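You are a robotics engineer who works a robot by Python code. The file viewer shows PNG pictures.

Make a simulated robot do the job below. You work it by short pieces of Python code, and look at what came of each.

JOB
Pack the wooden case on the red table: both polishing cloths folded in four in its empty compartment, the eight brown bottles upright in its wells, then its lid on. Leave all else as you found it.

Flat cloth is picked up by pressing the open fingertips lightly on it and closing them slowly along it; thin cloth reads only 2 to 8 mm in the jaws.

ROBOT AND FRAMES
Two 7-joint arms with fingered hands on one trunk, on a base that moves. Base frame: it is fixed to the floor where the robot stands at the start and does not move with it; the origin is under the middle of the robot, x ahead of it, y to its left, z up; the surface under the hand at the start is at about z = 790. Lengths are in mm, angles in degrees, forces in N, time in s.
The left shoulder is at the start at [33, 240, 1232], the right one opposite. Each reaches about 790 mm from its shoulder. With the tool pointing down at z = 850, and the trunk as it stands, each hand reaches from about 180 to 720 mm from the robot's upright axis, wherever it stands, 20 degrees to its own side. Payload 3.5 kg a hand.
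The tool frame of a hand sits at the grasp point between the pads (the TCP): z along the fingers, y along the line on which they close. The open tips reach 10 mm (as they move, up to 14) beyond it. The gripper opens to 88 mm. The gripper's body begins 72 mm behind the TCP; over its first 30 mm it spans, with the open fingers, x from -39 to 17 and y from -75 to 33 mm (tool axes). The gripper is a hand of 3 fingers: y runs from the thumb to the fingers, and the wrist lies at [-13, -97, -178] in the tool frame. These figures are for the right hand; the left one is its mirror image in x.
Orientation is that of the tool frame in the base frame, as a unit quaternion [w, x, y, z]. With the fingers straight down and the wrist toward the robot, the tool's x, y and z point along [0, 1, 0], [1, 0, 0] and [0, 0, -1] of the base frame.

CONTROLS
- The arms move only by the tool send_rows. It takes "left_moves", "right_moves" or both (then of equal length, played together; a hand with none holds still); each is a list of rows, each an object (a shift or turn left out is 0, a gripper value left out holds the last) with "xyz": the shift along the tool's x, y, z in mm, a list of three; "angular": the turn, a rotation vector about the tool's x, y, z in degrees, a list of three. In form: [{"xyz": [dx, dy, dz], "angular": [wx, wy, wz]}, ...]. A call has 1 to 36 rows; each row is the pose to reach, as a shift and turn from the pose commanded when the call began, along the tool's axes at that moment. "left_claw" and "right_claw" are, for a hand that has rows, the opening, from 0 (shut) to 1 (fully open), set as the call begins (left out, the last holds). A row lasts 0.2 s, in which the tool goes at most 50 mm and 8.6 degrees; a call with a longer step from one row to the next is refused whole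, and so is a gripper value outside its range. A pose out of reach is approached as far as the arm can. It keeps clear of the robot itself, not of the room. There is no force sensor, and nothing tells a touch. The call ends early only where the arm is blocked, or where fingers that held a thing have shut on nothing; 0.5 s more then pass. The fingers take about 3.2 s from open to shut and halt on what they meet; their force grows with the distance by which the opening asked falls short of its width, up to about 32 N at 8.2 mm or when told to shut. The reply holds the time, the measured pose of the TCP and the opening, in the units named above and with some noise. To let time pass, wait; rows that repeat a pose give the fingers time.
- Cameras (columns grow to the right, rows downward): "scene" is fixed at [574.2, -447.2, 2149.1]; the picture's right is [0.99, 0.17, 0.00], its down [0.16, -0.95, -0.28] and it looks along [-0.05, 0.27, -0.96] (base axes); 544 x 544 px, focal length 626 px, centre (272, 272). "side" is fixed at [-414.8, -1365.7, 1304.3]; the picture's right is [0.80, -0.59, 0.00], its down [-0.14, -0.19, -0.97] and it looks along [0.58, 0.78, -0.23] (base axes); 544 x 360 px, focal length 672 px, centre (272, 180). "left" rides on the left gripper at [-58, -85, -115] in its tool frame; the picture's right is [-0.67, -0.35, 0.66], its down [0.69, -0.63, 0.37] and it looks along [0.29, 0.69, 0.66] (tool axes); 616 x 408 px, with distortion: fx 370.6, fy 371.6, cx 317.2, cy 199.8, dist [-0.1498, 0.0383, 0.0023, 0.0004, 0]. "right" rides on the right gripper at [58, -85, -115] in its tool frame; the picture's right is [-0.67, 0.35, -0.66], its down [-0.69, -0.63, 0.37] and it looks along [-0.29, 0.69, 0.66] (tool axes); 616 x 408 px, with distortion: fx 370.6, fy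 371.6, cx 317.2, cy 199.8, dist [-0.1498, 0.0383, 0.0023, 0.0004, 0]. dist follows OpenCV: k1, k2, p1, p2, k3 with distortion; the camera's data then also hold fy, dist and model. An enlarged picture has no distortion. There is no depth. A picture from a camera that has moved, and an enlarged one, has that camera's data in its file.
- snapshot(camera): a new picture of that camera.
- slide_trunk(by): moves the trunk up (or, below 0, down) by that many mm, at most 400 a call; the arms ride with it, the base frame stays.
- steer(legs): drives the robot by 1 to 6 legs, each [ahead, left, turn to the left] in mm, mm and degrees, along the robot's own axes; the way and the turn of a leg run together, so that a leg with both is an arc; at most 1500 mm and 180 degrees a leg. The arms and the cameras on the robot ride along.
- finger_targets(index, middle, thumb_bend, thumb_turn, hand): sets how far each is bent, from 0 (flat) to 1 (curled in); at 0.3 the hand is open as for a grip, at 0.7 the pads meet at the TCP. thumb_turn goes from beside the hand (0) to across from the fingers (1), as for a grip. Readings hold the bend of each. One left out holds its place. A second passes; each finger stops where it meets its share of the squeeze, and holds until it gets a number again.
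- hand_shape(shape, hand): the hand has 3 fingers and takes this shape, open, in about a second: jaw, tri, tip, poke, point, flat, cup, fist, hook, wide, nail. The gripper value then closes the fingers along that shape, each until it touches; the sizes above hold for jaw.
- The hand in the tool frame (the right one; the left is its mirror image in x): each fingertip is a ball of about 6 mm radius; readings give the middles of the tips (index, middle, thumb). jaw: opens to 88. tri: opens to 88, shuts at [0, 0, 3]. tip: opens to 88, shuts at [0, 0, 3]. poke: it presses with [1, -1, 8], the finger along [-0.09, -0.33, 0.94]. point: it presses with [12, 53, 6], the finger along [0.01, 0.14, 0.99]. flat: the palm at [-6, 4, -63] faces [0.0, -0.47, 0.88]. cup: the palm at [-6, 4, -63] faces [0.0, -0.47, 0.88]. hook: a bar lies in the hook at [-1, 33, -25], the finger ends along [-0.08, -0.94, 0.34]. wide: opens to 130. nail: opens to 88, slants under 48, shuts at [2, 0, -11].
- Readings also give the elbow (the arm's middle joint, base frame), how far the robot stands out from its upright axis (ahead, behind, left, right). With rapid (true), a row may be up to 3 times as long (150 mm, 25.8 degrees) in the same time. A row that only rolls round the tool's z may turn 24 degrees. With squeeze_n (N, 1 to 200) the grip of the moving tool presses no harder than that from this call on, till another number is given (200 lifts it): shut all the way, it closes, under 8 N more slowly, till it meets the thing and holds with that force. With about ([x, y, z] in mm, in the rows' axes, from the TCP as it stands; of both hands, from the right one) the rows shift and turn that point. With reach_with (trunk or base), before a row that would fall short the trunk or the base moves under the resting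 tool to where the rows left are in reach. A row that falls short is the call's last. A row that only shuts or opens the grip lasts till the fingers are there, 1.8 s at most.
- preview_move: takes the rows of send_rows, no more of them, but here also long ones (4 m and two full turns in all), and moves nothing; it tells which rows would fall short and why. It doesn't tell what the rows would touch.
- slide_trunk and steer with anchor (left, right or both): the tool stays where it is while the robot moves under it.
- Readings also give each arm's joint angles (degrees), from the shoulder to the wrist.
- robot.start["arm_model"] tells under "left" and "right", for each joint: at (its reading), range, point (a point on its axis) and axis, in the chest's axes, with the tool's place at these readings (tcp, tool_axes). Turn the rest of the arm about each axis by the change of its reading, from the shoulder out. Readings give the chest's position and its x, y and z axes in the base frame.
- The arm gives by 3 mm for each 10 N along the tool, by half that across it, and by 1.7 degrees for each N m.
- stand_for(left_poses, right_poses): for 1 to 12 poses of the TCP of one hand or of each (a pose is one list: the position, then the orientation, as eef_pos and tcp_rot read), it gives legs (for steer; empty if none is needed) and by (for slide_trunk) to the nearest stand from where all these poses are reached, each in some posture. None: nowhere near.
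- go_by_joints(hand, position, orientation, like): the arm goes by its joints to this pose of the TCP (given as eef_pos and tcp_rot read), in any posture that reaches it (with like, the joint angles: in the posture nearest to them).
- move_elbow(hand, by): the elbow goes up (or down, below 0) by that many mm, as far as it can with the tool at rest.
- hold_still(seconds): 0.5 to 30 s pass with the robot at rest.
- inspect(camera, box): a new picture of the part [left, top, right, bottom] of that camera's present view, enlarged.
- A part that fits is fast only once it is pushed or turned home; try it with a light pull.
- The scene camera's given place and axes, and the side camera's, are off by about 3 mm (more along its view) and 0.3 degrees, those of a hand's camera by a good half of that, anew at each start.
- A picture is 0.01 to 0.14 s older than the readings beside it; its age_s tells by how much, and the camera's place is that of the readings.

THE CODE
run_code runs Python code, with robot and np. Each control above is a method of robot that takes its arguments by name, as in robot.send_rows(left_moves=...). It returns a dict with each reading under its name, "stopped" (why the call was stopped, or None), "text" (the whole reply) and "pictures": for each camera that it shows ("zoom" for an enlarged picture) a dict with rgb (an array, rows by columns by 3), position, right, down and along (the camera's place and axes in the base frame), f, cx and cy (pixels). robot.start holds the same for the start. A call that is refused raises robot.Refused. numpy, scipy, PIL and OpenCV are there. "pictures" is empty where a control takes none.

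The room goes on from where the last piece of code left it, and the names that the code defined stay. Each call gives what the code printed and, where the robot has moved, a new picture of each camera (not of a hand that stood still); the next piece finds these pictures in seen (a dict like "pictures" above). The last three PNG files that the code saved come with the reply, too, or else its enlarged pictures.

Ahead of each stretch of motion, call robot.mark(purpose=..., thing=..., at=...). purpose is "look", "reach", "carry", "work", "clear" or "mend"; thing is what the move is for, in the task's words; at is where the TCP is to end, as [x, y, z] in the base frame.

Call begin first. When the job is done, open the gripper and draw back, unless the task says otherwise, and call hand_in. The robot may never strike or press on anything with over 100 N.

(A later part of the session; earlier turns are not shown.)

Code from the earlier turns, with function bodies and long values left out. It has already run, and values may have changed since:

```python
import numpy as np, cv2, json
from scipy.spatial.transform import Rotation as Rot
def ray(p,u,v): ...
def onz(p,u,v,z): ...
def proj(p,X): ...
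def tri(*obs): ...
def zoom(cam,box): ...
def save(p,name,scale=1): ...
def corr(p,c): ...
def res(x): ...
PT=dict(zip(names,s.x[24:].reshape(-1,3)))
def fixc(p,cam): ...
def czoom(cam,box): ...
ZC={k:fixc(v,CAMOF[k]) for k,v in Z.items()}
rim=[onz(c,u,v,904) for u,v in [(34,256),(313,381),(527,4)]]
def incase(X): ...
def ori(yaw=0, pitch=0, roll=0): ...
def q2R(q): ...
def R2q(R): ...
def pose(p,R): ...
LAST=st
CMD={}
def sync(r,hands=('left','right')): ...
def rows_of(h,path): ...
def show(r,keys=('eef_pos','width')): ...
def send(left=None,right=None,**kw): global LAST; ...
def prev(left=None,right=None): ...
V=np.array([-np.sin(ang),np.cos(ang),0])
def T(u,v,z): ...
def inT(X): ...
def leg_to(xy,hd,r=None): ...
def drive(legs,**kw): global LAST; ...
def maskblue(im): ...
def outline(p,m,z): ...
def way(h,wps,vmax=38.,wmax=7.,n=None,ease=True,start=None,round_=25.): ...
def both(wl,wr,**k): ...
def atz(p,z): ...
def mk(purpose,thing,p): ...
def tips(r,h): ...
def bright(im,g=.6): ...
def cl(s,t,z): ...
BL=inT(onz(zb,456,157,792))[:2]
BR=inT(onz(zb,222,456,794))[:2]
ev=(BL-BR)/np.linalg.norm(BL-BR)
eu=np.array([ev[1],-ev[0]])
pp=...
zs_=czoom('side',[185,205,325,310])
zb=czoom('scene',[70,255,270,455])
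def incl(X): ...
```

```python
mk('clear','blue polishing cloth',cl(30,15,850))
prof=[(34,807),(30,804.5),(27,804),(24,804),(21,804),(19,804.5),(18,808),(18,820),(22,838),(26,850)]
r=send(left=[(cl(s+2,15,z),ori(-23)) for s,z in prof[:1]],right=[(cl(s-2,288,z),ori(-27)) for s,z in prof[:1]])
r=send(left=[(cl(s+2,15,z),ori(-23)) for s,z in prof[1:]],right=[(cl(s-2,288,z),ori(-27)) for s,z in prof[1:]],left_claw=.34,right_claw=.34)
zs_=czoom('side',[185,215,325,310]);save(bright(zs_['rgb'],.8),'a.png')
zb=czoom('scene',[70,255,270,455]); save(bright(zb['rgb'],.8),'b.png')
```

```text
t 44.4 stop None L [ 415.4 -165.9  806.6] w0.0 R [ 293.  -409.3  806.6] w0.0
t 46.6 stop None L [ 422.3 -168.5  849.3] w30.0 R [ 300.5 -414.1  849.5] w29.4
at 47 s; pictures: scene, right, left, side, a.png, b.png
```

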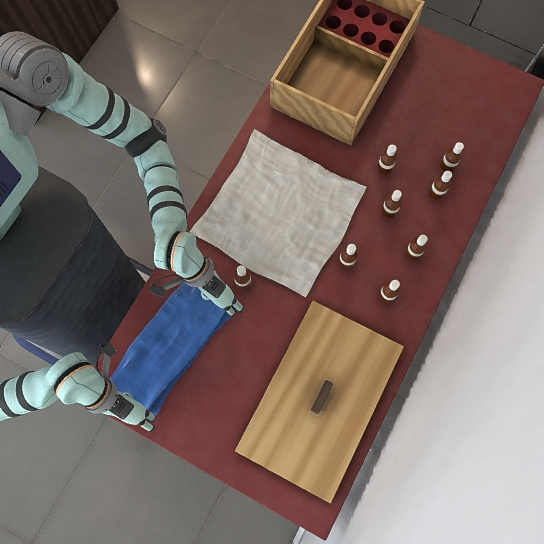

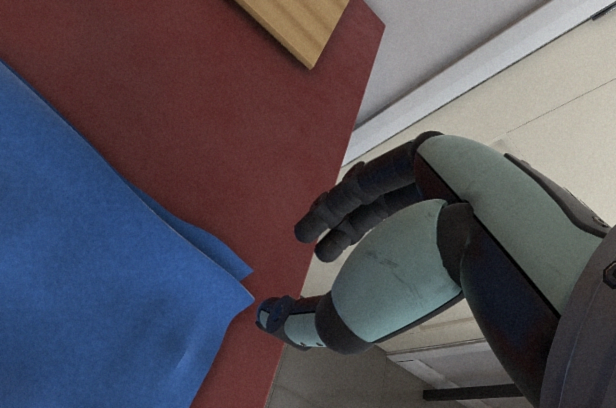

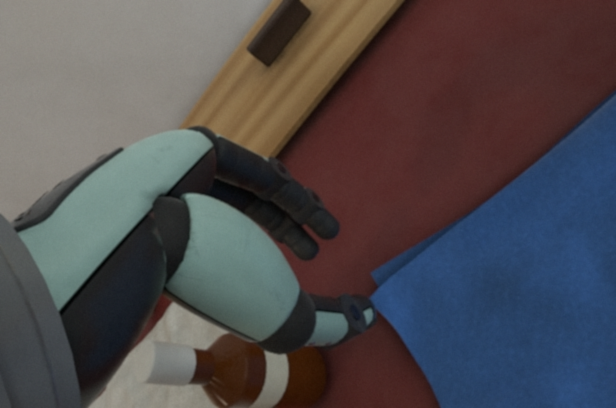

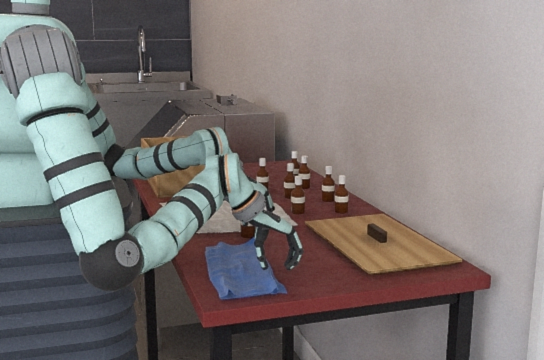

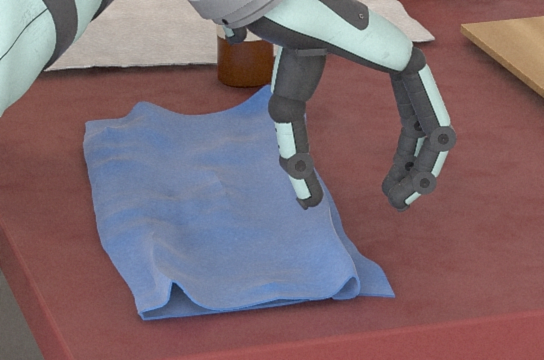

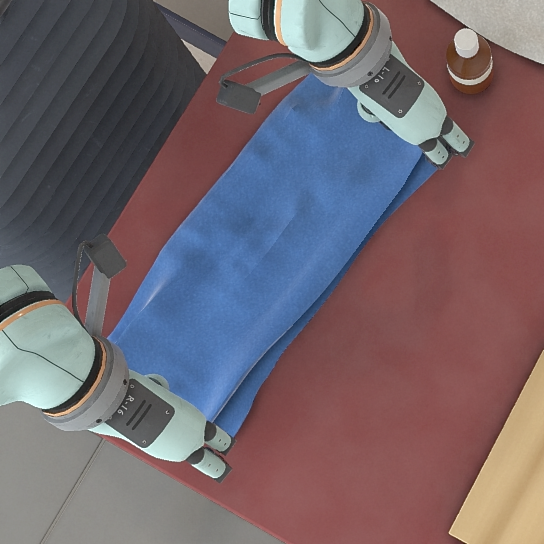

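```python
save(bright(zoom('side',[210,258,300,303])['rgb'],.8),'a.png')
save(bright(zoom('right',[90,170,300,408])['rgb'],.7),'b.png')
save(bright(zoom('left',[330,190,560,408])['rgb'],.7),'c.png')
pr=fixc(robot.snapshot(camera='right')['pictures']['right'],'right');pl=fixc(robot.snapshot(camera='left')['pictures']['left'],'left')
print('R top',[incl(onz(pr,255,298,z)) for z in (795,805)],'R bot',incl(onz(pr,254,272,791)))
print('L top',[incl(onz(pl,370,297,z)) for z in (795,805)],'L bot',incl(onz(pl,371,274,791)))
```

```text
R top [array([ 16. , 298.4]), array([ 21.4, 294.3])] R bot [  1.8 291.5]
L top [array([19.3, -1.1]), array([24.6,  3.6])] L bot [5.9 3.5]
at 47 s; pictures: a.png, b.png, c.png
```

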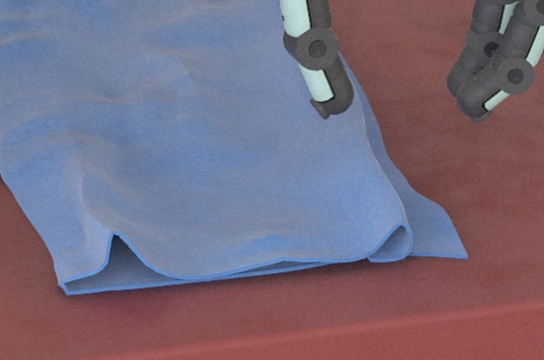

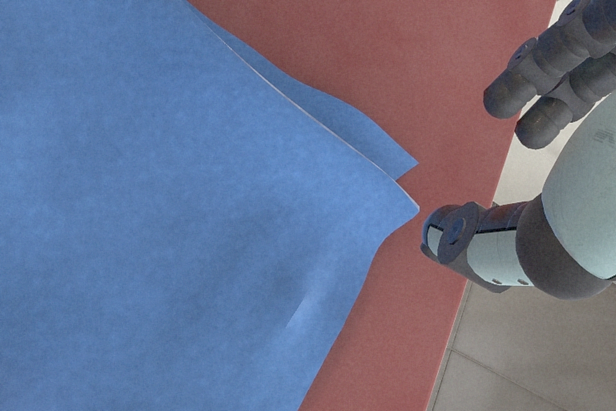

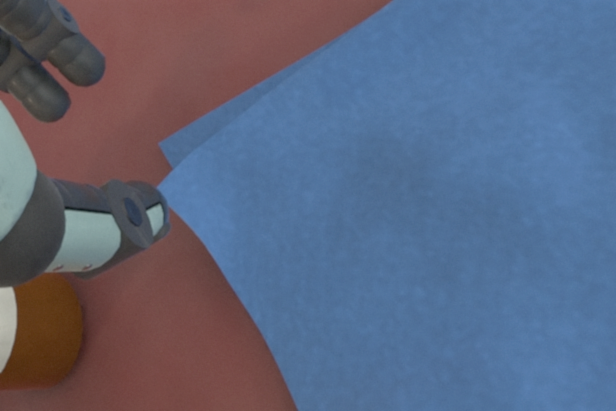

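```python
def spheres(h,p,R,w=0):
    y=6+w/2
    S=[(5,y,3,7),(-9,y,3,7),(0,-y,3,7)]
    for x0,x1 in((6,9),(-11,-14)):
        S+=[(x0,y+16,-10,10),(x0,y*.8+26,-25,10),(x1,y*.7+33,-40,11),(x1,y*.35+33,-62,10),(x1,30,-84,12)]
    S+=[(0,-y*.75-10,-18,11),(0,-y*.5-20,-36,10),(0,-y*.25-28,-54,14),(0,-30,-75,19),(-11,8,-96,22),(-11,-20,-108,28),(-13,-55,-130,46),(-13,-97,-178,50),(62,-92,-122,24),(30,-75,-135,12)]
    S=np.array(S,float)
    if h=='left': S[:,0]*=-1
    return np.array(p)+R.apply(S[:,:3]),S[:,3]
def gap_hands(l,r_,w=0):
    a,ra=spheres('left',*l,w);b,rb=spheres('right',*r_,w)
    return (np.linalg.norm(a[:,None]-b[None],axis=2)-ra[:,None]-rb[None]).min()
def gap_bottle(h,pp,w,b):
    a,ra=spheres(h,*pp,w); d=np.linalg.norm(a[:,:2]-b[:2],axis=1)
    g=[np.hypot(np.maximum(d-rr,0),np.maximum(a[:,2]-zt,0))-ra for rr,zt in((18.5,b[2]-38),(9.5,b[2]))]
    return np.min(g)
O=outline(zb,maskblue(zb['rgb']),795); Oc=np.array([[(BL-o[:2])@eu,(BL-o[:2])@ev] for o in O])
for t in [110,130,148,165,185]:
    s=Oc[np.abs(Oc[:,1]-t)<2]; print(t,s[:,0].min().round(1),s[:,0].max().round(1))
print('ends',incl(onz(pl,437,400,793)),incl(onz(pr,190,405,793)),incl(onz(zs_,143,320,791)))
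yc=np.degrees(np.arctan2(eu[1],eu[0]))-19; print(yc)
RL,RR=ori(yc-90),ori(yc+90)
for sl,sr in((40,116),(116,40)):
    pp=both([(cl((28+sl)/2,70,872),ori(yc-45)),(cl(sl,135,860),ori(yc-88)),(cl(sl,148,815),RL)],[(cl((24+sr)/2+10*np.sign(sr-sl),235,872),ori(yc+45)),(cl(sr,162,860),ori(yc+88)),(cl(sr,148,815),RR)])
    print(sl,sr,len(pp['left']),prev(**pp))
    print([round(gap_hands(a,b,46)) for a,b in zip(pp['left'],pp['right'])],min(gap_bottle('left',a,46,PT['H']) for a in pp['left']))
```

```text
110 13.9 141.0
130 12.2 141.4
148 11.3 141.2
165 11.3 141.5
185 12.0 141.6
ends [79.9  7.3] [ 77.4 297.8] [129.5 302.1]
-27.43941062602552
40 116 16 every row is in reach
left fingertips at the last pose, as now bent (base frame): [[336.0, -298.0, 812.0], [349.0, -304.0, 812.0], [360.0, -262.0, 813.0]]
right fingertips at the last pose, as now bent (base frame): [[288.0, -226.0, 812.0], [301.0, -233.0, 812.0], [273.0, -267.0, 812.0]]
[99, 106, 115, 126, 117, 95, 76, 57, 36, 21, 23, 23, 23, 23, 20, 17] 57.16861734669176
116 40 16 every row is in reach
left fingertips at the last pose, as now bent (base frame): [[269.0, -263.0, 812.0], [281.0, -269.0, 812.0], [293.0, -227.0, 813.0]]
right fingertips at the last pose, as now bent (base frame): [[356.0, -261.0, 812.0], [369.0, -268.0, 812.0], [340.0, -302.0, 812.0]]
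[98, 106, 115, 126, 116, 94, 74, 55, 35, 19, 20, 22, 23, 24, 21, 17] 55.891518237693276
at 47 s; pictures: scene, side
```

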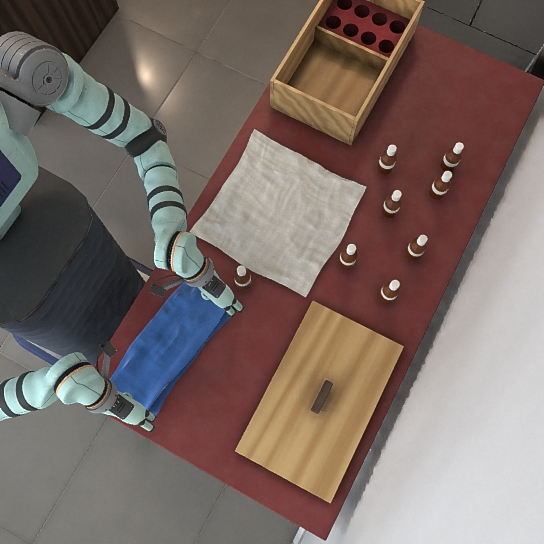

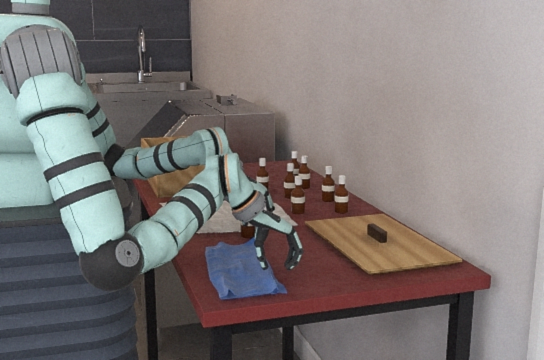

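```python
sl,sr,tc=38,120,152
mk('reach','blue polishing cloth: second fold',cl(sl,tc,803))
pp=both([(cl(30,72,872),ori(yc-45)),(cl(sl,138,860),ori(yc-88)),(cl(sl,tc,835),RL),(cl(sl,tc,810),RL)],[(cl(85,238,872),ori(yc+45)),(cl(sr,166,860),ori(yc+88)),(cl(sr,tc,835),RR),(cl(sr,tc,810),RR)])
r=send(**pp,left_claw=.52,right_claw=.52)
for h in ('left','right'): print(CMD[h][0],r[h+'_fingertips'],r[h+'_elbow'],r[h+'_joint angles'])
zs_=czoom('side',[175,205,325,310]);save(bright(zs_['rgb'],.8),'a.png')
zb=czoom('scene',[70,255,270,455]); save(bright(zb['rgb'],.8),'b.png')
```

```text
t 50.5 stop None L [ 350.  -286.   809.5] w44.2 R [ 276.9 -249.2  809. ] w44.2
[ 350.3 -286.4  810. ] [[-5.9, 29.0, 2.7], [8.9, 29.3, 2.8], [0.4, -28.7, 1.8]] [292.0, 57.0, 1026.0] [44.9, 18.0, -51.6, 73.7, 93.1, -74.0, -33.7]
[ 277.5 -248.6  810. ] [[5.1, 29.5, 3.4], [-9.7, 28.7, 2.9], [0.4, -30.1, 2.3]] [20.0, -522.0, 1003.0] [31.6, 30.6, -55.5, 102.7, 72.5, -66.8, -5.3]
at 50 s; pictures: scene, right, left, side, a.png, b.png
```

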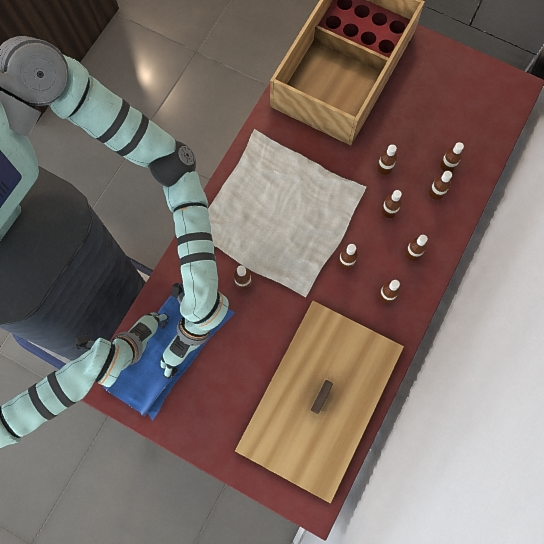

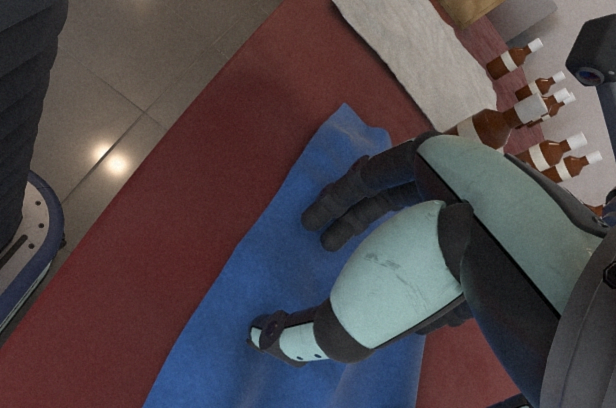

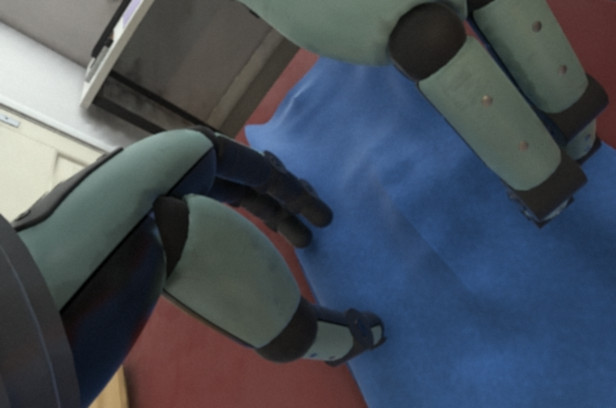

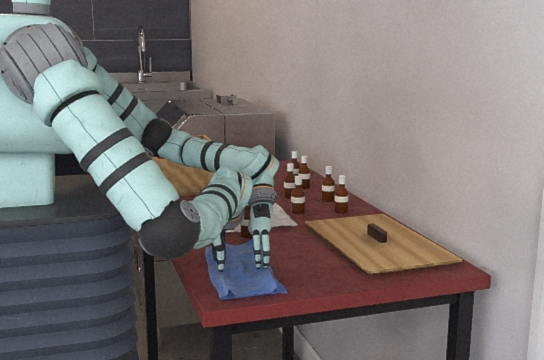

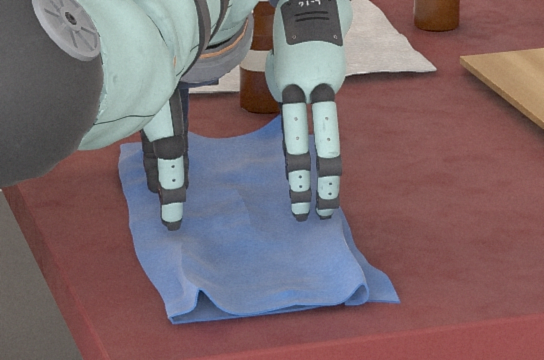

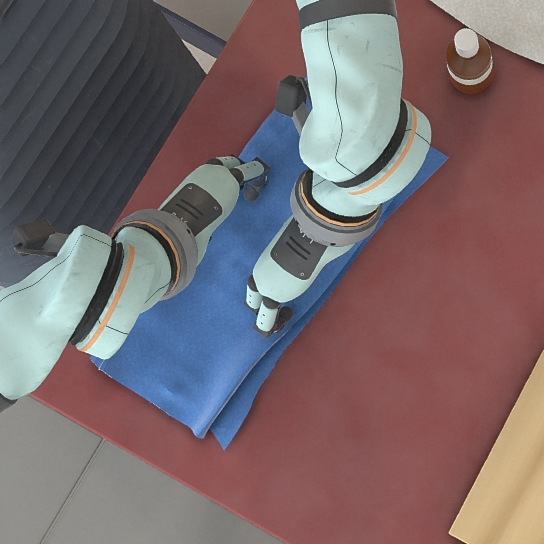

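```python
r=send(left=[(cl(sl,tc,z),RL) for z in (806,803.5,803)],right=[(cl(sr,tc,z),RR) for z in (806,803.5,802.5)])
for h in ('left','right'): print(CMD[h][0],r[h+'_fingertips'],tips(r,h)[:,2])
zs_=czoom('side',[195,235,305,305]);save(bright(zs_['rgb'],.8),'a.png')
```

```text
t 51.5 stop None L [ 350.6 -286.2  802.9] w44.2 R [ 277.6 -249.4  802. ] w44.2
[ 350.3 -286.4  803. ] [[-5.9, 29.0, 2.7], [8.9, 29.3, 2.8], [0.4, -28.7, 1.8]] [800.1 800.  801.2]
[ 277.5 -248.6  802.5] [[5.1, 29.5, 3.4], [-9.7, 28.7, 2.9], [0.4, -30.1, 2.3]] [798.7 799.1 799.7]
at 51 s; pictures: scene, right, left, side, a.png
```

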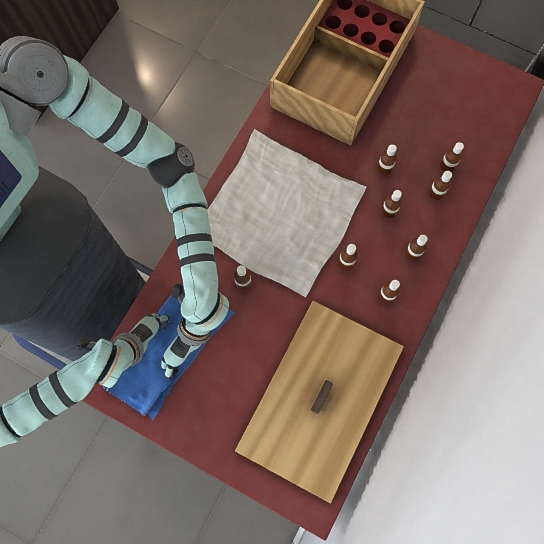

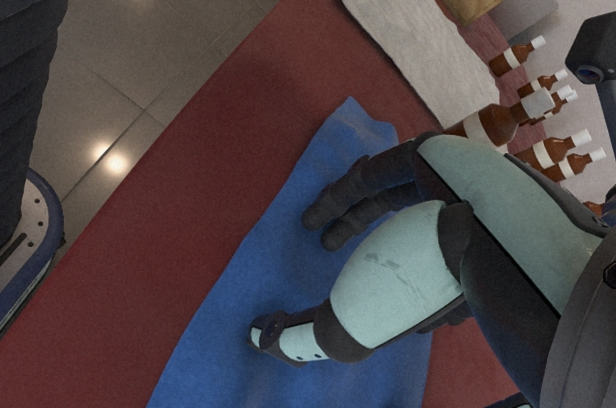

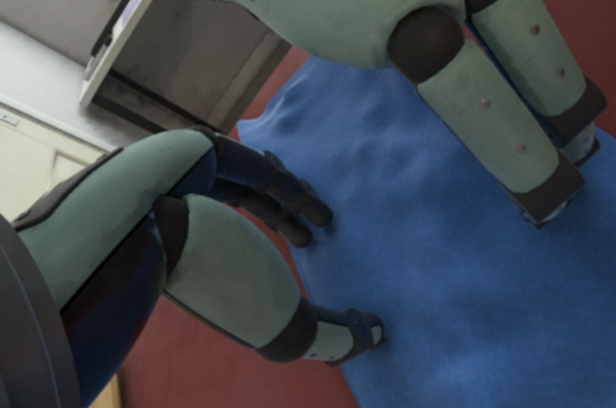

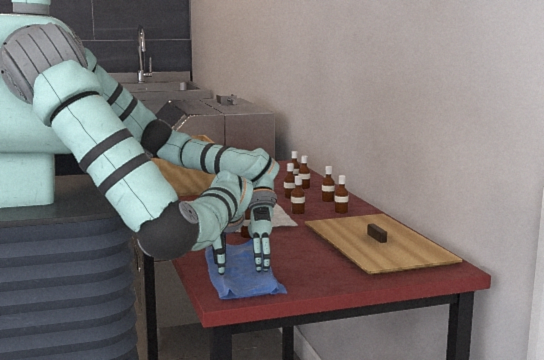

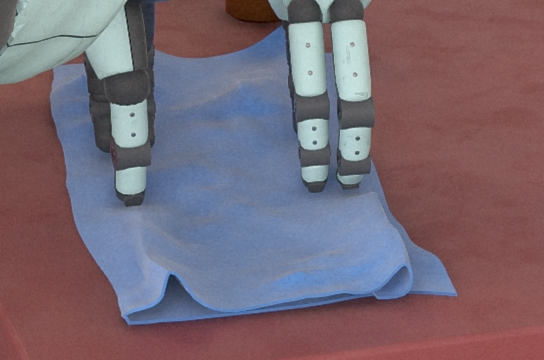

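```python
r=send(left=[(cl(sl,tc,800.7),RL)],right=[(cl(sr,tc,800.8),RR)])
for h in ('left','right'): print(CMD[h][0],r[h+'_fingertips'],tips(r,h)[:,2])
mk('work','blue polishing cloth: pinch the middle of the strip',cl(sl,tc,801))
r=send(left=[(cl(sl,tc,800.7),RL)]*2,right=[(cl(sr,tc,800.8),RR)]*2,left_claw=0,right_claw=0,squeeze_n=7)
for h in ('left','right'): print(CMD[h][0],r[h+'_fingertips'],tips(r,h)[:,2])
zs_=czoom('side',[195,235,305,305]);save(bright(zs_['rgb'],.8),'a.png')
zb=czoom('scene',[90,275,250,435]); save(bright(zb['rgb'],.8),'b.png')
save(bright(zoom('right',[170,150,390,380])['rgb']),'c.png')
```

```text
t 52.1 stop None L [ 350.3 -286.2  802. ] w45.2 R [ 277.9 -249.   801.2] w44.6
[ 350.3 -286.4  800.7] [[-5.9, 29.0, 2.7], [8.9, 29.3, 2.8], [0.2, -30.4, 2.1]] [799.3 799.2 799.9]
[ 277.5 -248.6  800.8] [[5.1, 29.5, 3.4], [-9.7, 28.7, 2.9], [0.4, -30.1, 2.3]] [797.9 798.3 798.9]
t 54.9 stop None L [ 350.6 -286.4  802.9] w0.0 R [ 277.7 -248.8  802.8] w0.0
[ 350.3 -286.4  800.7] [[-7.5, 0.3, 2.7], [8.9, 4.4, 4.0], [-0.5, -14.4, 4.1]] [800.2 798.9 798.9]
[ 277.5 -248.6  800.8] [[3.9, 4.1, 3.2], [-10.3, 5.6, 4.1], [-2.6, -10.2, 3.1]] [799.6 798.7 799.7]
at 55 s; pictures: scene, right, left, side, a.png, b.png, c.png
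```

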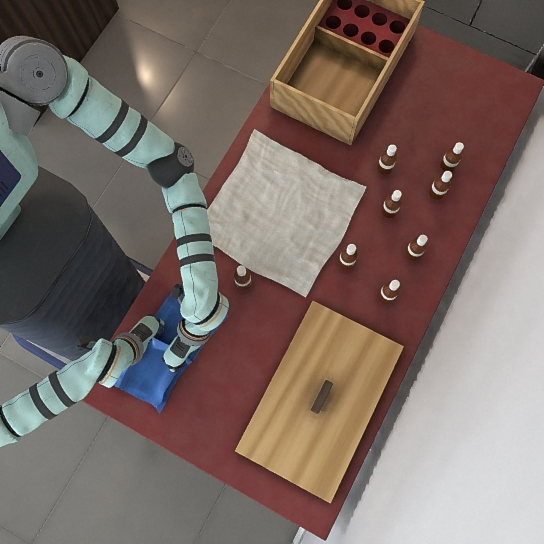

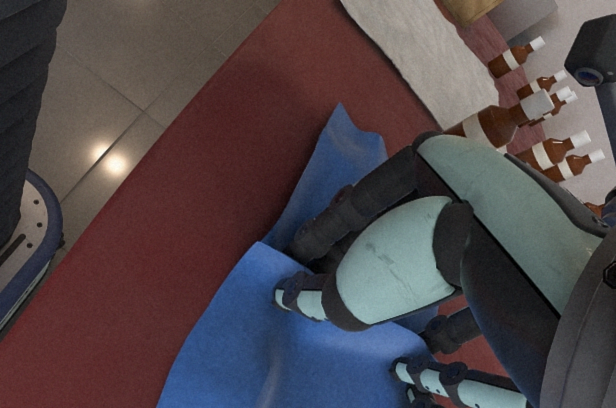

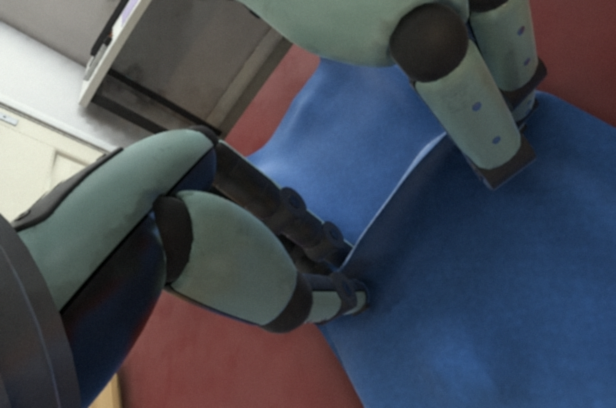

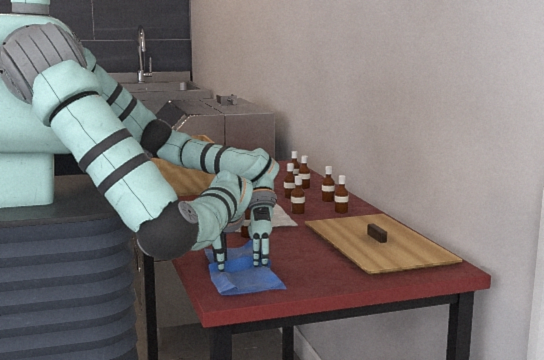

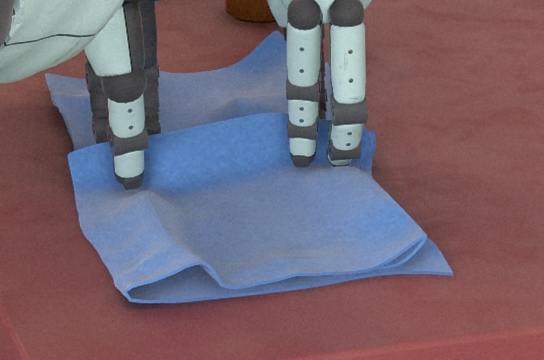

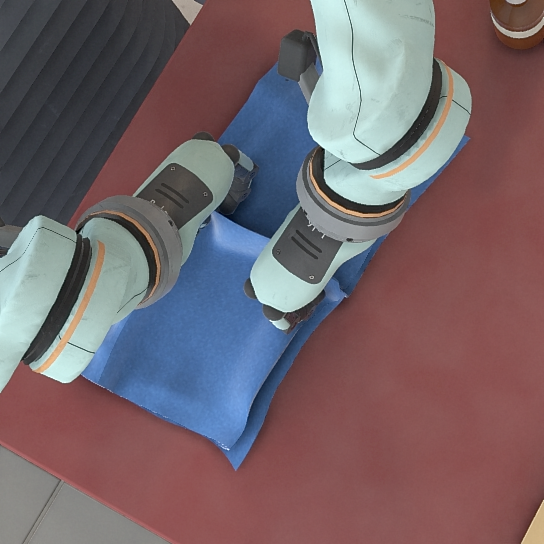

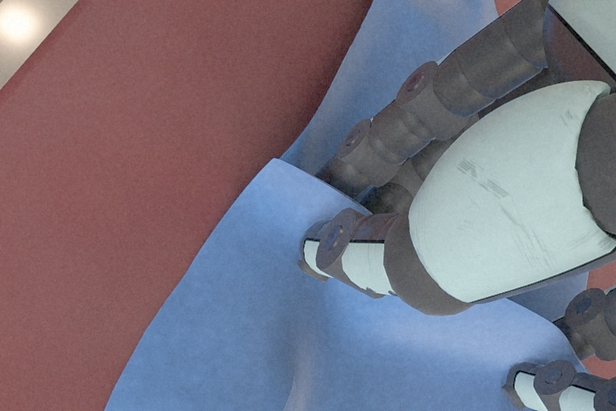

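```python
def pair(u,v,z,yaw=-19.,sep=82.,tilt=0.):
    # left hand far, right hand near; tilt>0: fingers lean toward -v (trailing side)
    c=T(u,v,z); e=Rot.from_euler('z',yaw,degrees=True).apply([1,0,0])
    return (c+e*sep/2,ori(yaw-90,tilt)),(c-e*sep/2,ori(yaw+90,-tilt))
def pairs(lst,**k):
    P_=[pair(*a) for a in lst]; return both([p[0] for p in P_],[p[1] for p in P_],**k)
c0=inT(cl(79,152,800));print(c0)
mk('carry','blue polishing cloth',pair(142,185,1070)[0][0])
pp=pairs([(c0[0],c0[1],850,yc),(c0[0]+5,c0[1],945,yc+1),(142,185,1070,-19.7,83)],vmax=24)
print(prev(**pp).split('\n')[:2])
r=send(**pp)
for h in ('left','right'): print(r[h+'_fingertips'],r[h+'_elbow'],r[h+'_joint angles'])
zs_=czoom('side',[165,130,345,280]);save(bright(zs_['rgb'],.8),'a.png')
```

```text
[112.7 182.1 800. ]
['every row is in reach', 'left fingertips at the last pose, as now bent (base frame): [[375.0, -285.0, 1067.0], [389.0, -294.0, 1066.0], [386.0, -274.0, 1066.0]]']
t 58.5 stop None L [ 381.7 -287.5 1069.8] w0.0 R [ 303.6 -260.7 1069.6] w0.0
[[-7.8, 0.8, 3.2], [9.1, 3.0, 3.7], [0.2, -12.9, 3.2]] [372.0, 68.0, 1161.0] [69.1, 32.2, -45.8, 92.9, 114.3, -91.1, 2.8]
[[3.9, 4.1, 3.2], [-10.3, 4.9, 4.6], [-0.5, -9.5, 2.6]] [116.0, -571.0, 1152.0] [63.2, 41.5, -45.6, 116.2, 111.9, -88.8, 15.1]
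at 59 s; pictures: scene, right, left, side, a.png
```

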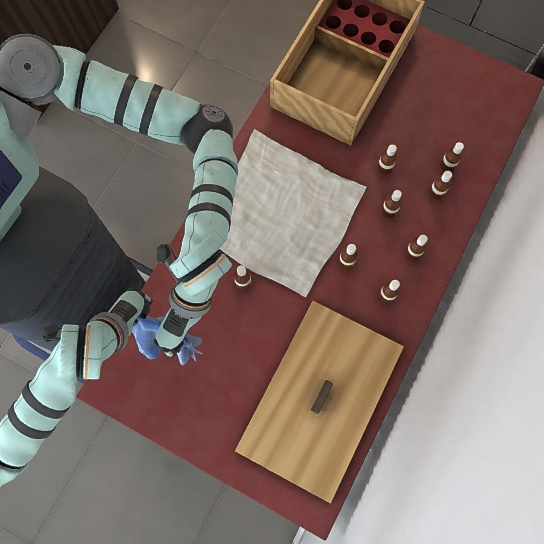

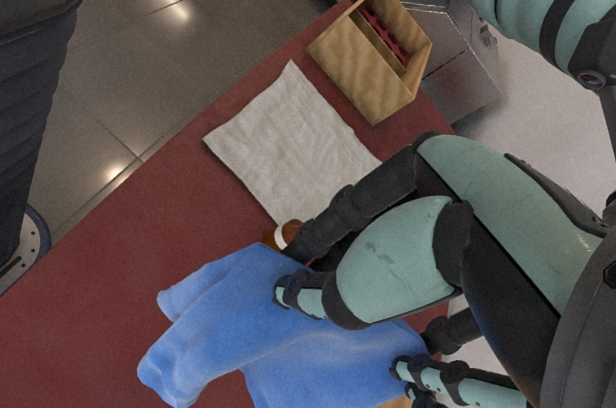

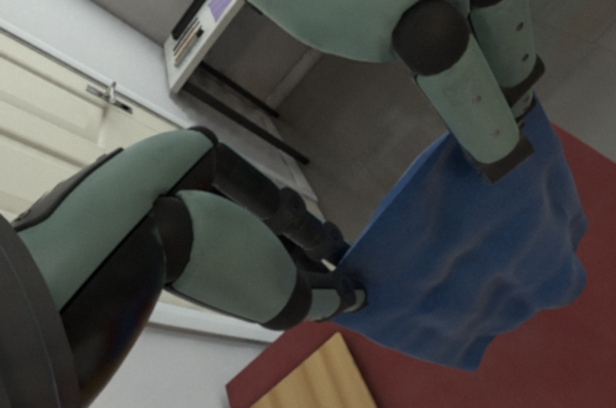

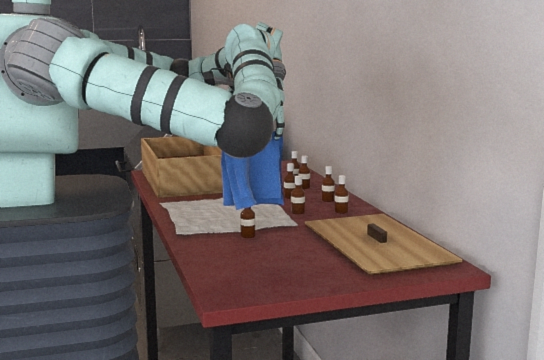

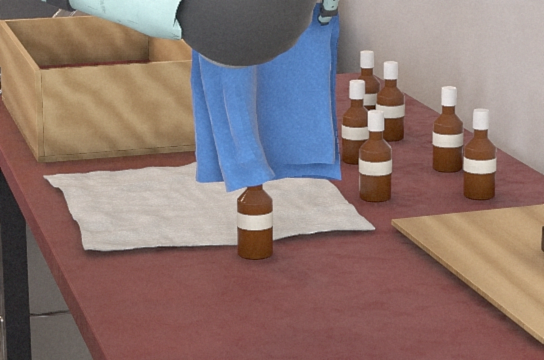

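```python
def onv(p,u,v,vv):
    o,d=ray(p,u,v); t=(vv-inT(o)[1])/(d@V); return inT(o+t*d)
for q in [(230,191),(273,180),(197,181),(341,178),(327,163)]: print(q,onv(zs_,*q,165),onv(zs_,*q,195))
# lay-down poses relative to the robot, previewed from the present stand (shift in v)
rv=inT(LAST['robot x, y, heading'][:2])[1]
for stand in (860,900,940):
    dv=rv-stand
    pp=[pair(142,v+dv,z,-19.7,83,t) for v,z,t in [(850,1000,0),(850,945,0),(900,915,5),(960,865,10),(985,825,15)]]
    print(stand,prev([p[0] for p in pp],[p[1] for p in pp]).split('\n')[:2])
```

```text
(230, 191) [106.1 165.  925. ] [113.8 195.  916.1]
(273, 180) [143.6 165.  931.5] [152.3 195.  922.7]
(197, 181) [ 77.9 165.  936.1] [ 84.9 195.  927.4]
(341, 178) [204.2 165.  928.3] [214.3 195.  919.4]
(327, 163) [191.5 165.  942.6] [201.3 195.  934.1]
860 ['every row is in reach', 'left fingertips at the last pose, as now bent (base frame): [[422.0, -150.0, 822.0], [437.0, -157.0, 822.0], [433.0, -139.0, 817.0]]']
900 ['every row is in reach', 'left fingertips at the last pose, as now bent (base frame): [[409.0, -187.0, 822.0], [424.0, -195.0, 822.0], [420.0, -177.0, 817.0]]']
940 ['every row is in reach', 'left fingertips at the last pose, as now bent (base frame): [[396.0, -225.0, 822.0], [411.0, -233.0, 822.0], [407.0, -215.0, 818.0]]']
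at 59 s; pictures: scene, side
```

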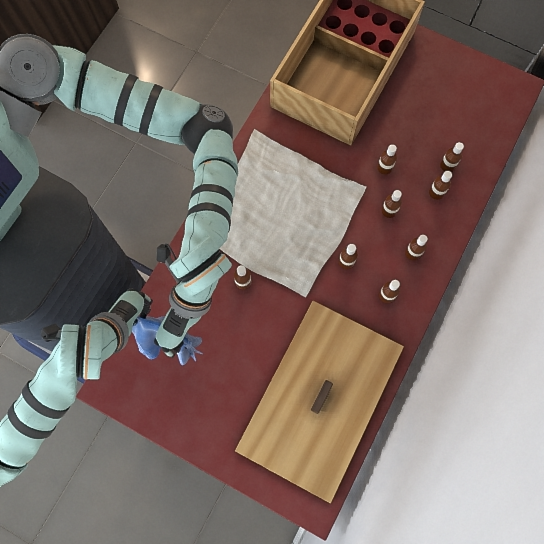

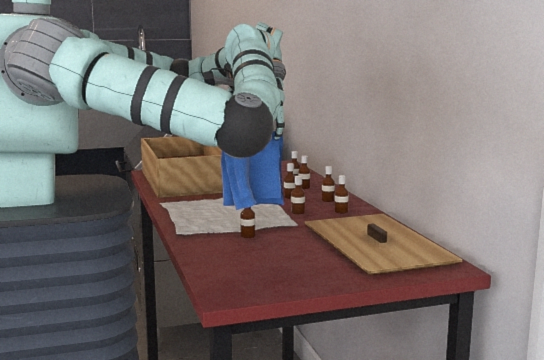

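```python
mk('carry','blue polishing cloth',pair(142,865,1070)[0][0])
leg=leg_to(T(-271,886,0),-19.0);print(leg)
r=drive([leg])
print(inT(r['left_eef_pos']),inT(r['right_eef_pos']),r['stands out'])
zs_=czoom('side',[110,90,270,230]);save(bright(zs_['rgb'],.8),'a.png')
zb=czoom('scene',[230,0,430,200]); save(bright(zb['rgb'],.8),'b.png')
```

```text
[-5.072720814061056, 680.4126591309167, 0.6999999999999993]
t 63.1 stop None L [ 609.7  379.3 1069.7] w0.0 R [ 530.5  404.9 1069. ] w0.0
[182.5, 536.2, -18.7] [-273.2  899.3    0. ]
[ 181.8  890.  1069.7] [  98.6  888.4 1069. ] [520.0, 260.0, 390.0, 440.0]
at 64 s; pictures: scene, right, left, side, a.png, b.png
```

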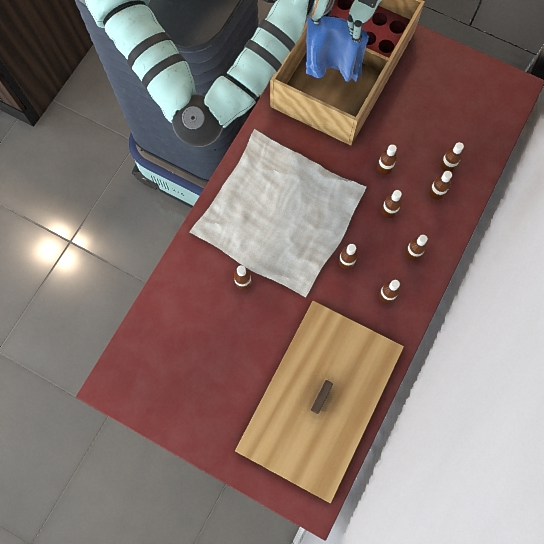

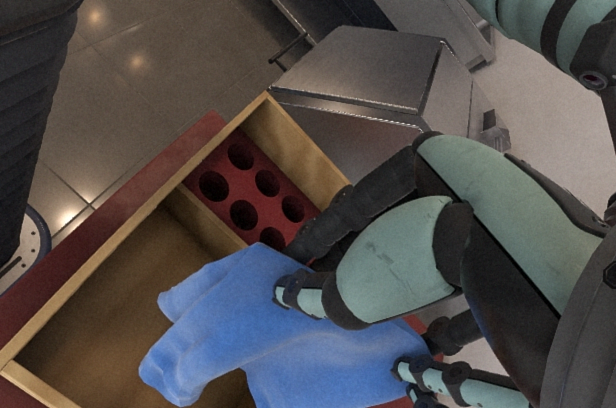

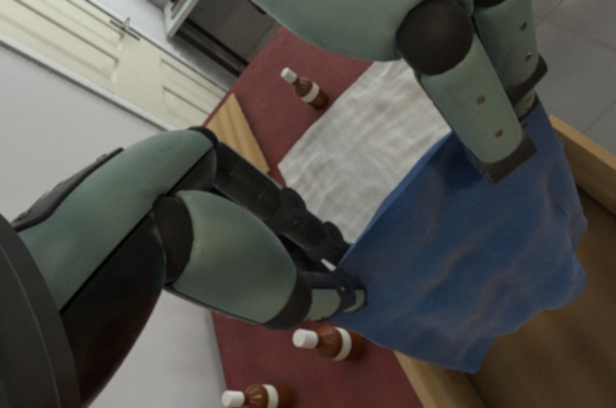

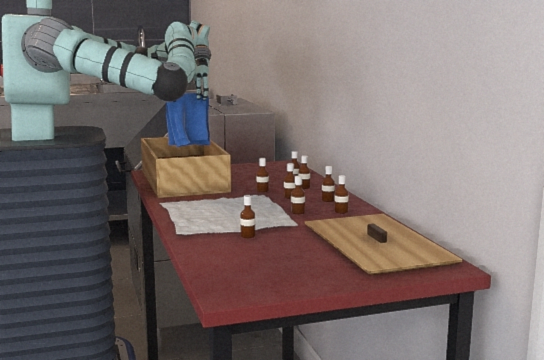

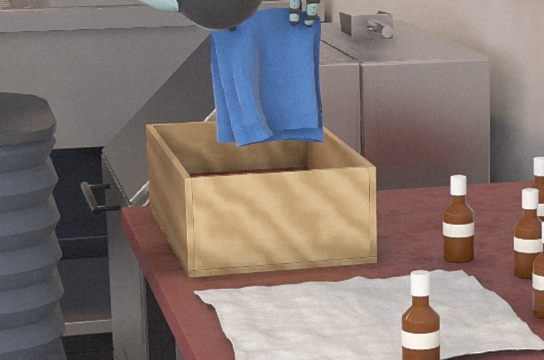

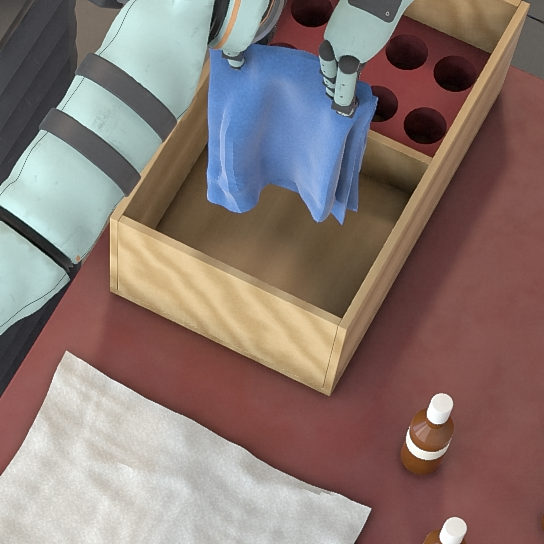

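```python
pr=fixc(seen['right'],'right')
zr=czoom('right',[150,80,330,260]); save(bright(zr['rgb'],.7),'a.png')
ZC['r_case']=zr
cnr=[inT(x) for x in rim]; print(cnr)
print('near-left rim in right cam',proj(pr,rim[0]), 'far-left',proj(pr,rim[0]+rim[2]-rim[1]),proj(zr,rim[0]+rim[2]-rim[1]))
print('flute', inT(tri((zb,237,212),(zs_,238,146))[0]), inT(tri((zb,341,224),(zs_,323,141))[0]), inT(tri((zb,207,209),(zs_,217,141))[0]))
print('left tips in scene',[proj(zb,x) for x in tips(LAST,'left')],[proj(zs_,x) for x in tips(LAST,'left')])
```

```text
[array([ 32.8, 807.2, 904. ]), array([250.1, 812.4, 904. ]), array([ 251.3, 1166.5,  904. ])]
near-left rim in right cam [ -7.1 364.5] far-left [264.7  94.9] [369.   42.2]
flute [113.5 857.  921.9] [206.6 881.5 922.8] [ 90.  843.6 930.5]
left tips in scene [array([330.3,  86.7]), array([349.4,  98.7]), array([348.2,  77.2])] [array([292.5,  19.9]), array([307.2,  20.1]), array([296.9,  18.4])]
at 66 s; pictures: a.png
```

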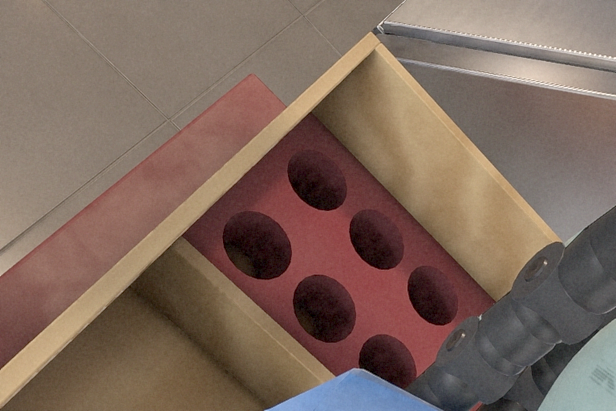

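```python
BOX=[((33,810,789),(42,1168,906)),((242,810,789),(251,1168,906)),((33,808,789),(251,819,906)),((33,1159,789),(251,1168,906)),((33,1014,789),(251,1023,850)),((33,1020,789),(251,1168,845)),((33,810,789),(251,1168,798))]
def gap_case(h,pp,w=0):
    a,ra=spheres(h,*pp,w); a=np.array([inT(x) for x in a])
    return min((np.linalg.norm(np.maximum(np.maximum(np.array(lo)-a,a-np.array(hi)),0),axis=1)-ra).min() for lo,hi in BOX)
pp=pairs([(142,v,z,-19,83) for v,z in [(868,1010),(843,958),(847,940),(885,925),(925,895),(954,858),(970,825)]],vmax=18,round_=15)
print([round(gap_case('left',a,0)) for a in pp['left']]);print([round(gap_case('right',a,0)) for a in pp['right']], gap_case('right',pp['right'][-1],20))
print(prev(**pp).split('\n')[:2])
mk('carry','blue polishing cloth',pp['left'][-1][0])
r=send(**pp)
zb=czoom('scene',[250,0,410,160]); save(bright(zb['rgb'],.8),'b.png')
```

```text
[152, 136, 120, 102, 85, 67, 50, 36, 33, 37, 43, 39, 38, 37, 34, 33, 28, 19, 14]
[152, 136, 119, 102, 84, 66, 49, 36, 36, 48, 48, 44, 43, 42, 39, 33, 18, 7, 3] -4.800000000000182
['every row is in reach', 'left fingertips at the last pose, as now bent (base frame): [[630.0, 455.0, 822.0], [645.0, 448.0, 821.0], [641.0, 466.0, 821.0]]']
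t 70.9 stop None L [637.3 454.1 825.5] w0.0 R [558.9 481.3 825.2] w0.0
at 71 s; pictures: scene, right, left, side, b.png
```

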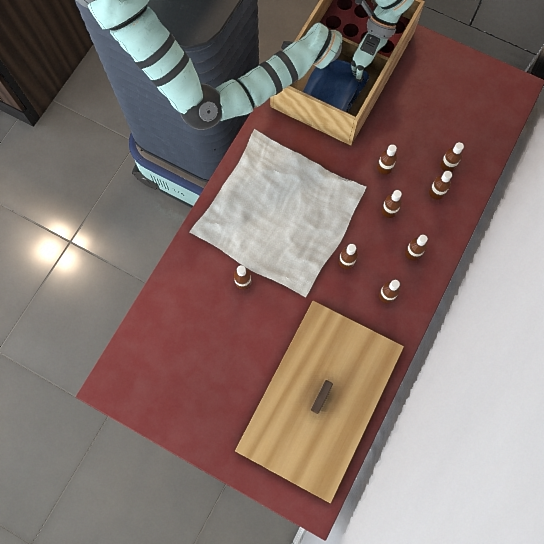

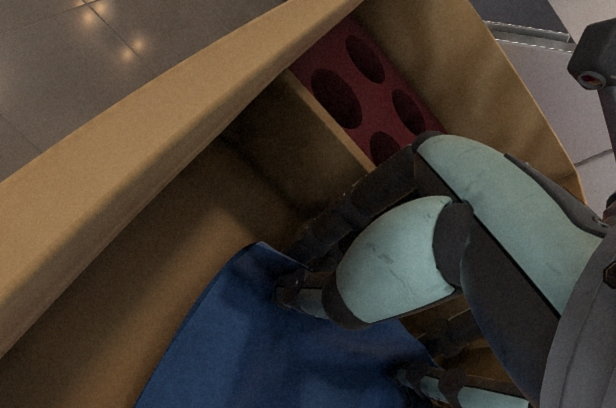

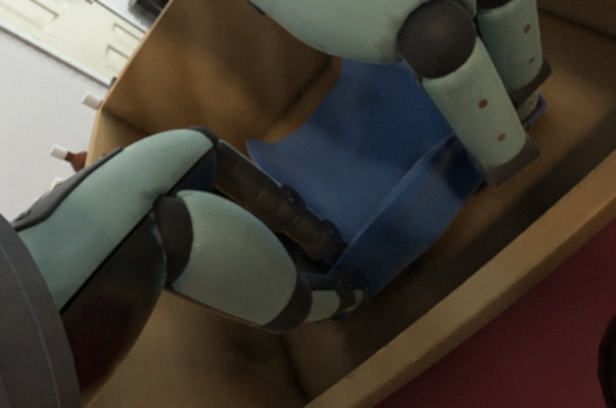

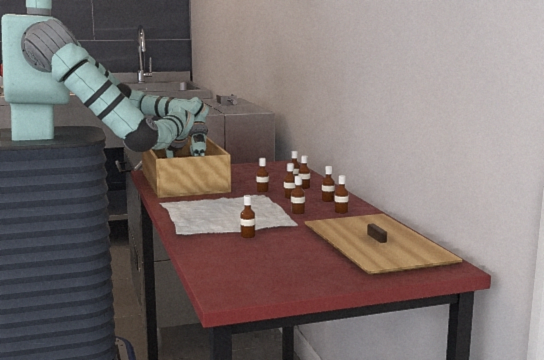

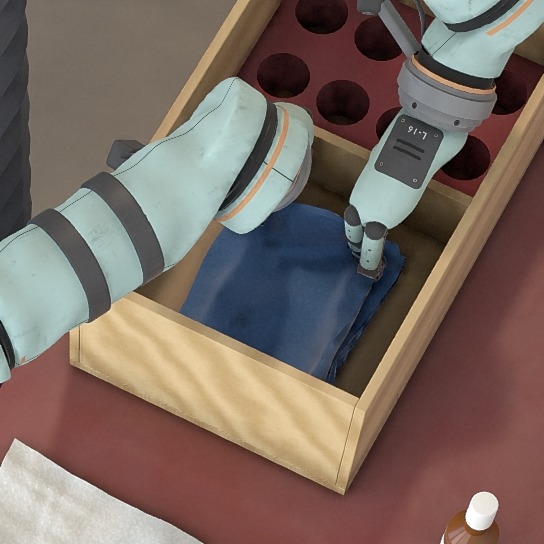

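```python
mk('clear','blue polishing cloth',pair(142,962,945)[0][0])
P_=[pair(142,v,z,-19,83) for v,z in [(969,825),(968,826),(966,829),(965,838),(964,856),(963,882),(962,910),(962,932),(962,945)]]
r=send(left=[p[0] for p in P_],right=[p[1] for p in P_],left_claw=.22,right_claw=.22)
zb=czoom('scene',[250,0,410,160]); save(bright(zb['rgb'],.7),'b.png')
save(bright(robot.snapshot(camera='left')['pictures']['left']['rgb'],.6),'a.png')
```

```text
t 73.1 stop None L [633.8 446.  945.7] w21.4 R [556.2 472.7 945.8] w19.8
at 73 s; pictures: scene, right, left, side, b.png, a.png
```

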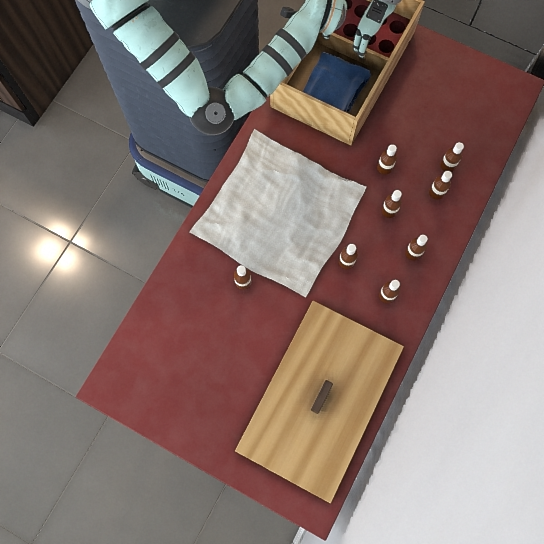

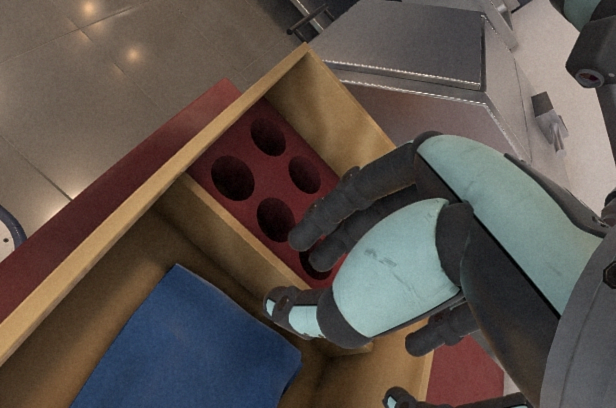

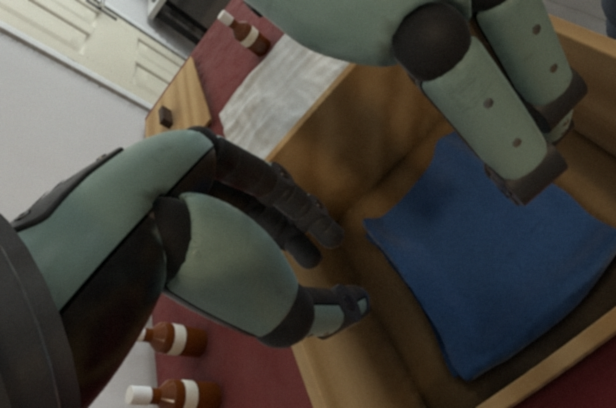

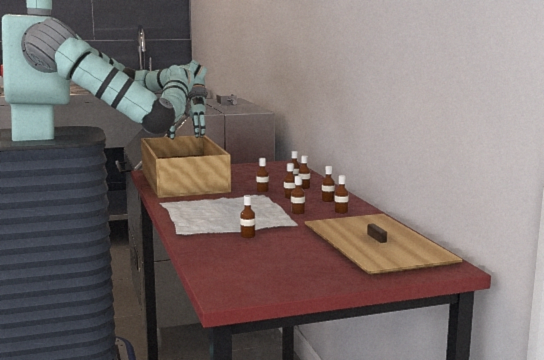

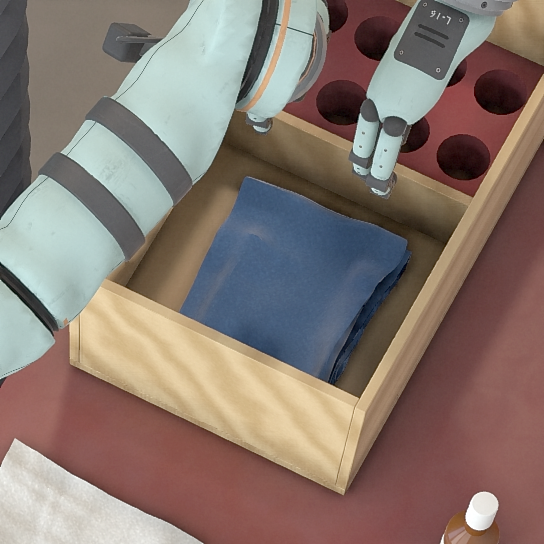

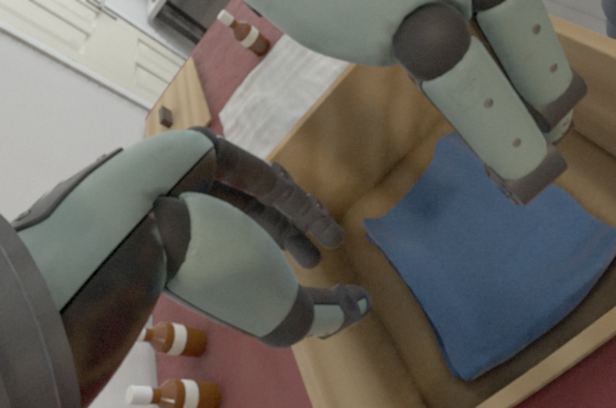

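```python
RAW={}
RAW['rc1']=zoom('right',[170,30,350,270]); RAW['rc1full']=robot.snapshot(camera='right')['pictures']['right']
def maskwhite(im):
    f=im.astype(float); return ((f.min(2)>115)&(f.max(2)-f.min(2)<32)).astype(np.uint8)
zw=czoom('scene',[180,115,380,315])
m=maskwhite(zw['rgb']); m=cv2.morphologyEx(m,cv2.MORPH_OPEN,np.ones((5,5),np.uint8))
O=outline(zw,m,792)
for v in [440,460,480,520,578,640,680,696,720]:
    s=O[np.abs(O[:,1]-v)<2]; print(v,s[:,0].min().round(1),s[:,0].max().round(1),((s[:,0].min()+s[:,0].max())/2).round(1))
for u in [45,100,182,260,320]:
    s=O[np.abs(O[:,0]-u)<2]; print(u,s[:,1].min().round(1),s[:,1].max().round(1))
for vr in (455,465,475): print(vr,[round(gap_bottle('right',(T(180,vr,z),ori(-20)),46,PT['H'])) for z in (800,830,860)])
mk('reach','white polishing cloth',T(180,578,945))
leg=leg_to(T(-271,584,0),-19.5);print(leg)
r=drive([leg])
print(inT(r['left_eef_pos']),inT(r['right_eef_pos']))
```

```text
440 23.9 329.8 176.8
460 25.4 329.2 177.3
480 29.8 329.2 179.5
520 33.4 332.0 182.7
578 34.3 339.0 186.6
640 37.5 334.5 186.0
680 34.8 332.7 183.7
696 32.2 332.5 182.4
720 28.5 332.3 180.4
45 432.1 732.5
100 430.7 727.7
182 399.3 725.7
260 424.3 721.2
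320 423.4 726.0
455 [23, 34, 34]
465 [33, 43, 43]
475 [43, 52, 53]
[2.743628204602526, -315.251826750715, -0.8000000000000007]
t 75.7 stop None L [531.7 140.7 945.6] w21.4 R [453.7 168.5 945.4] w19.8
[80.3, 236.5, -19.6] [-272.3  582.6    0. ]
[185.7 639.  945.6] [102.9 639.9 945.4]
at 76 s; pictures: scene, right, left, side, 162_zoom.png, 164_zoom.png
```

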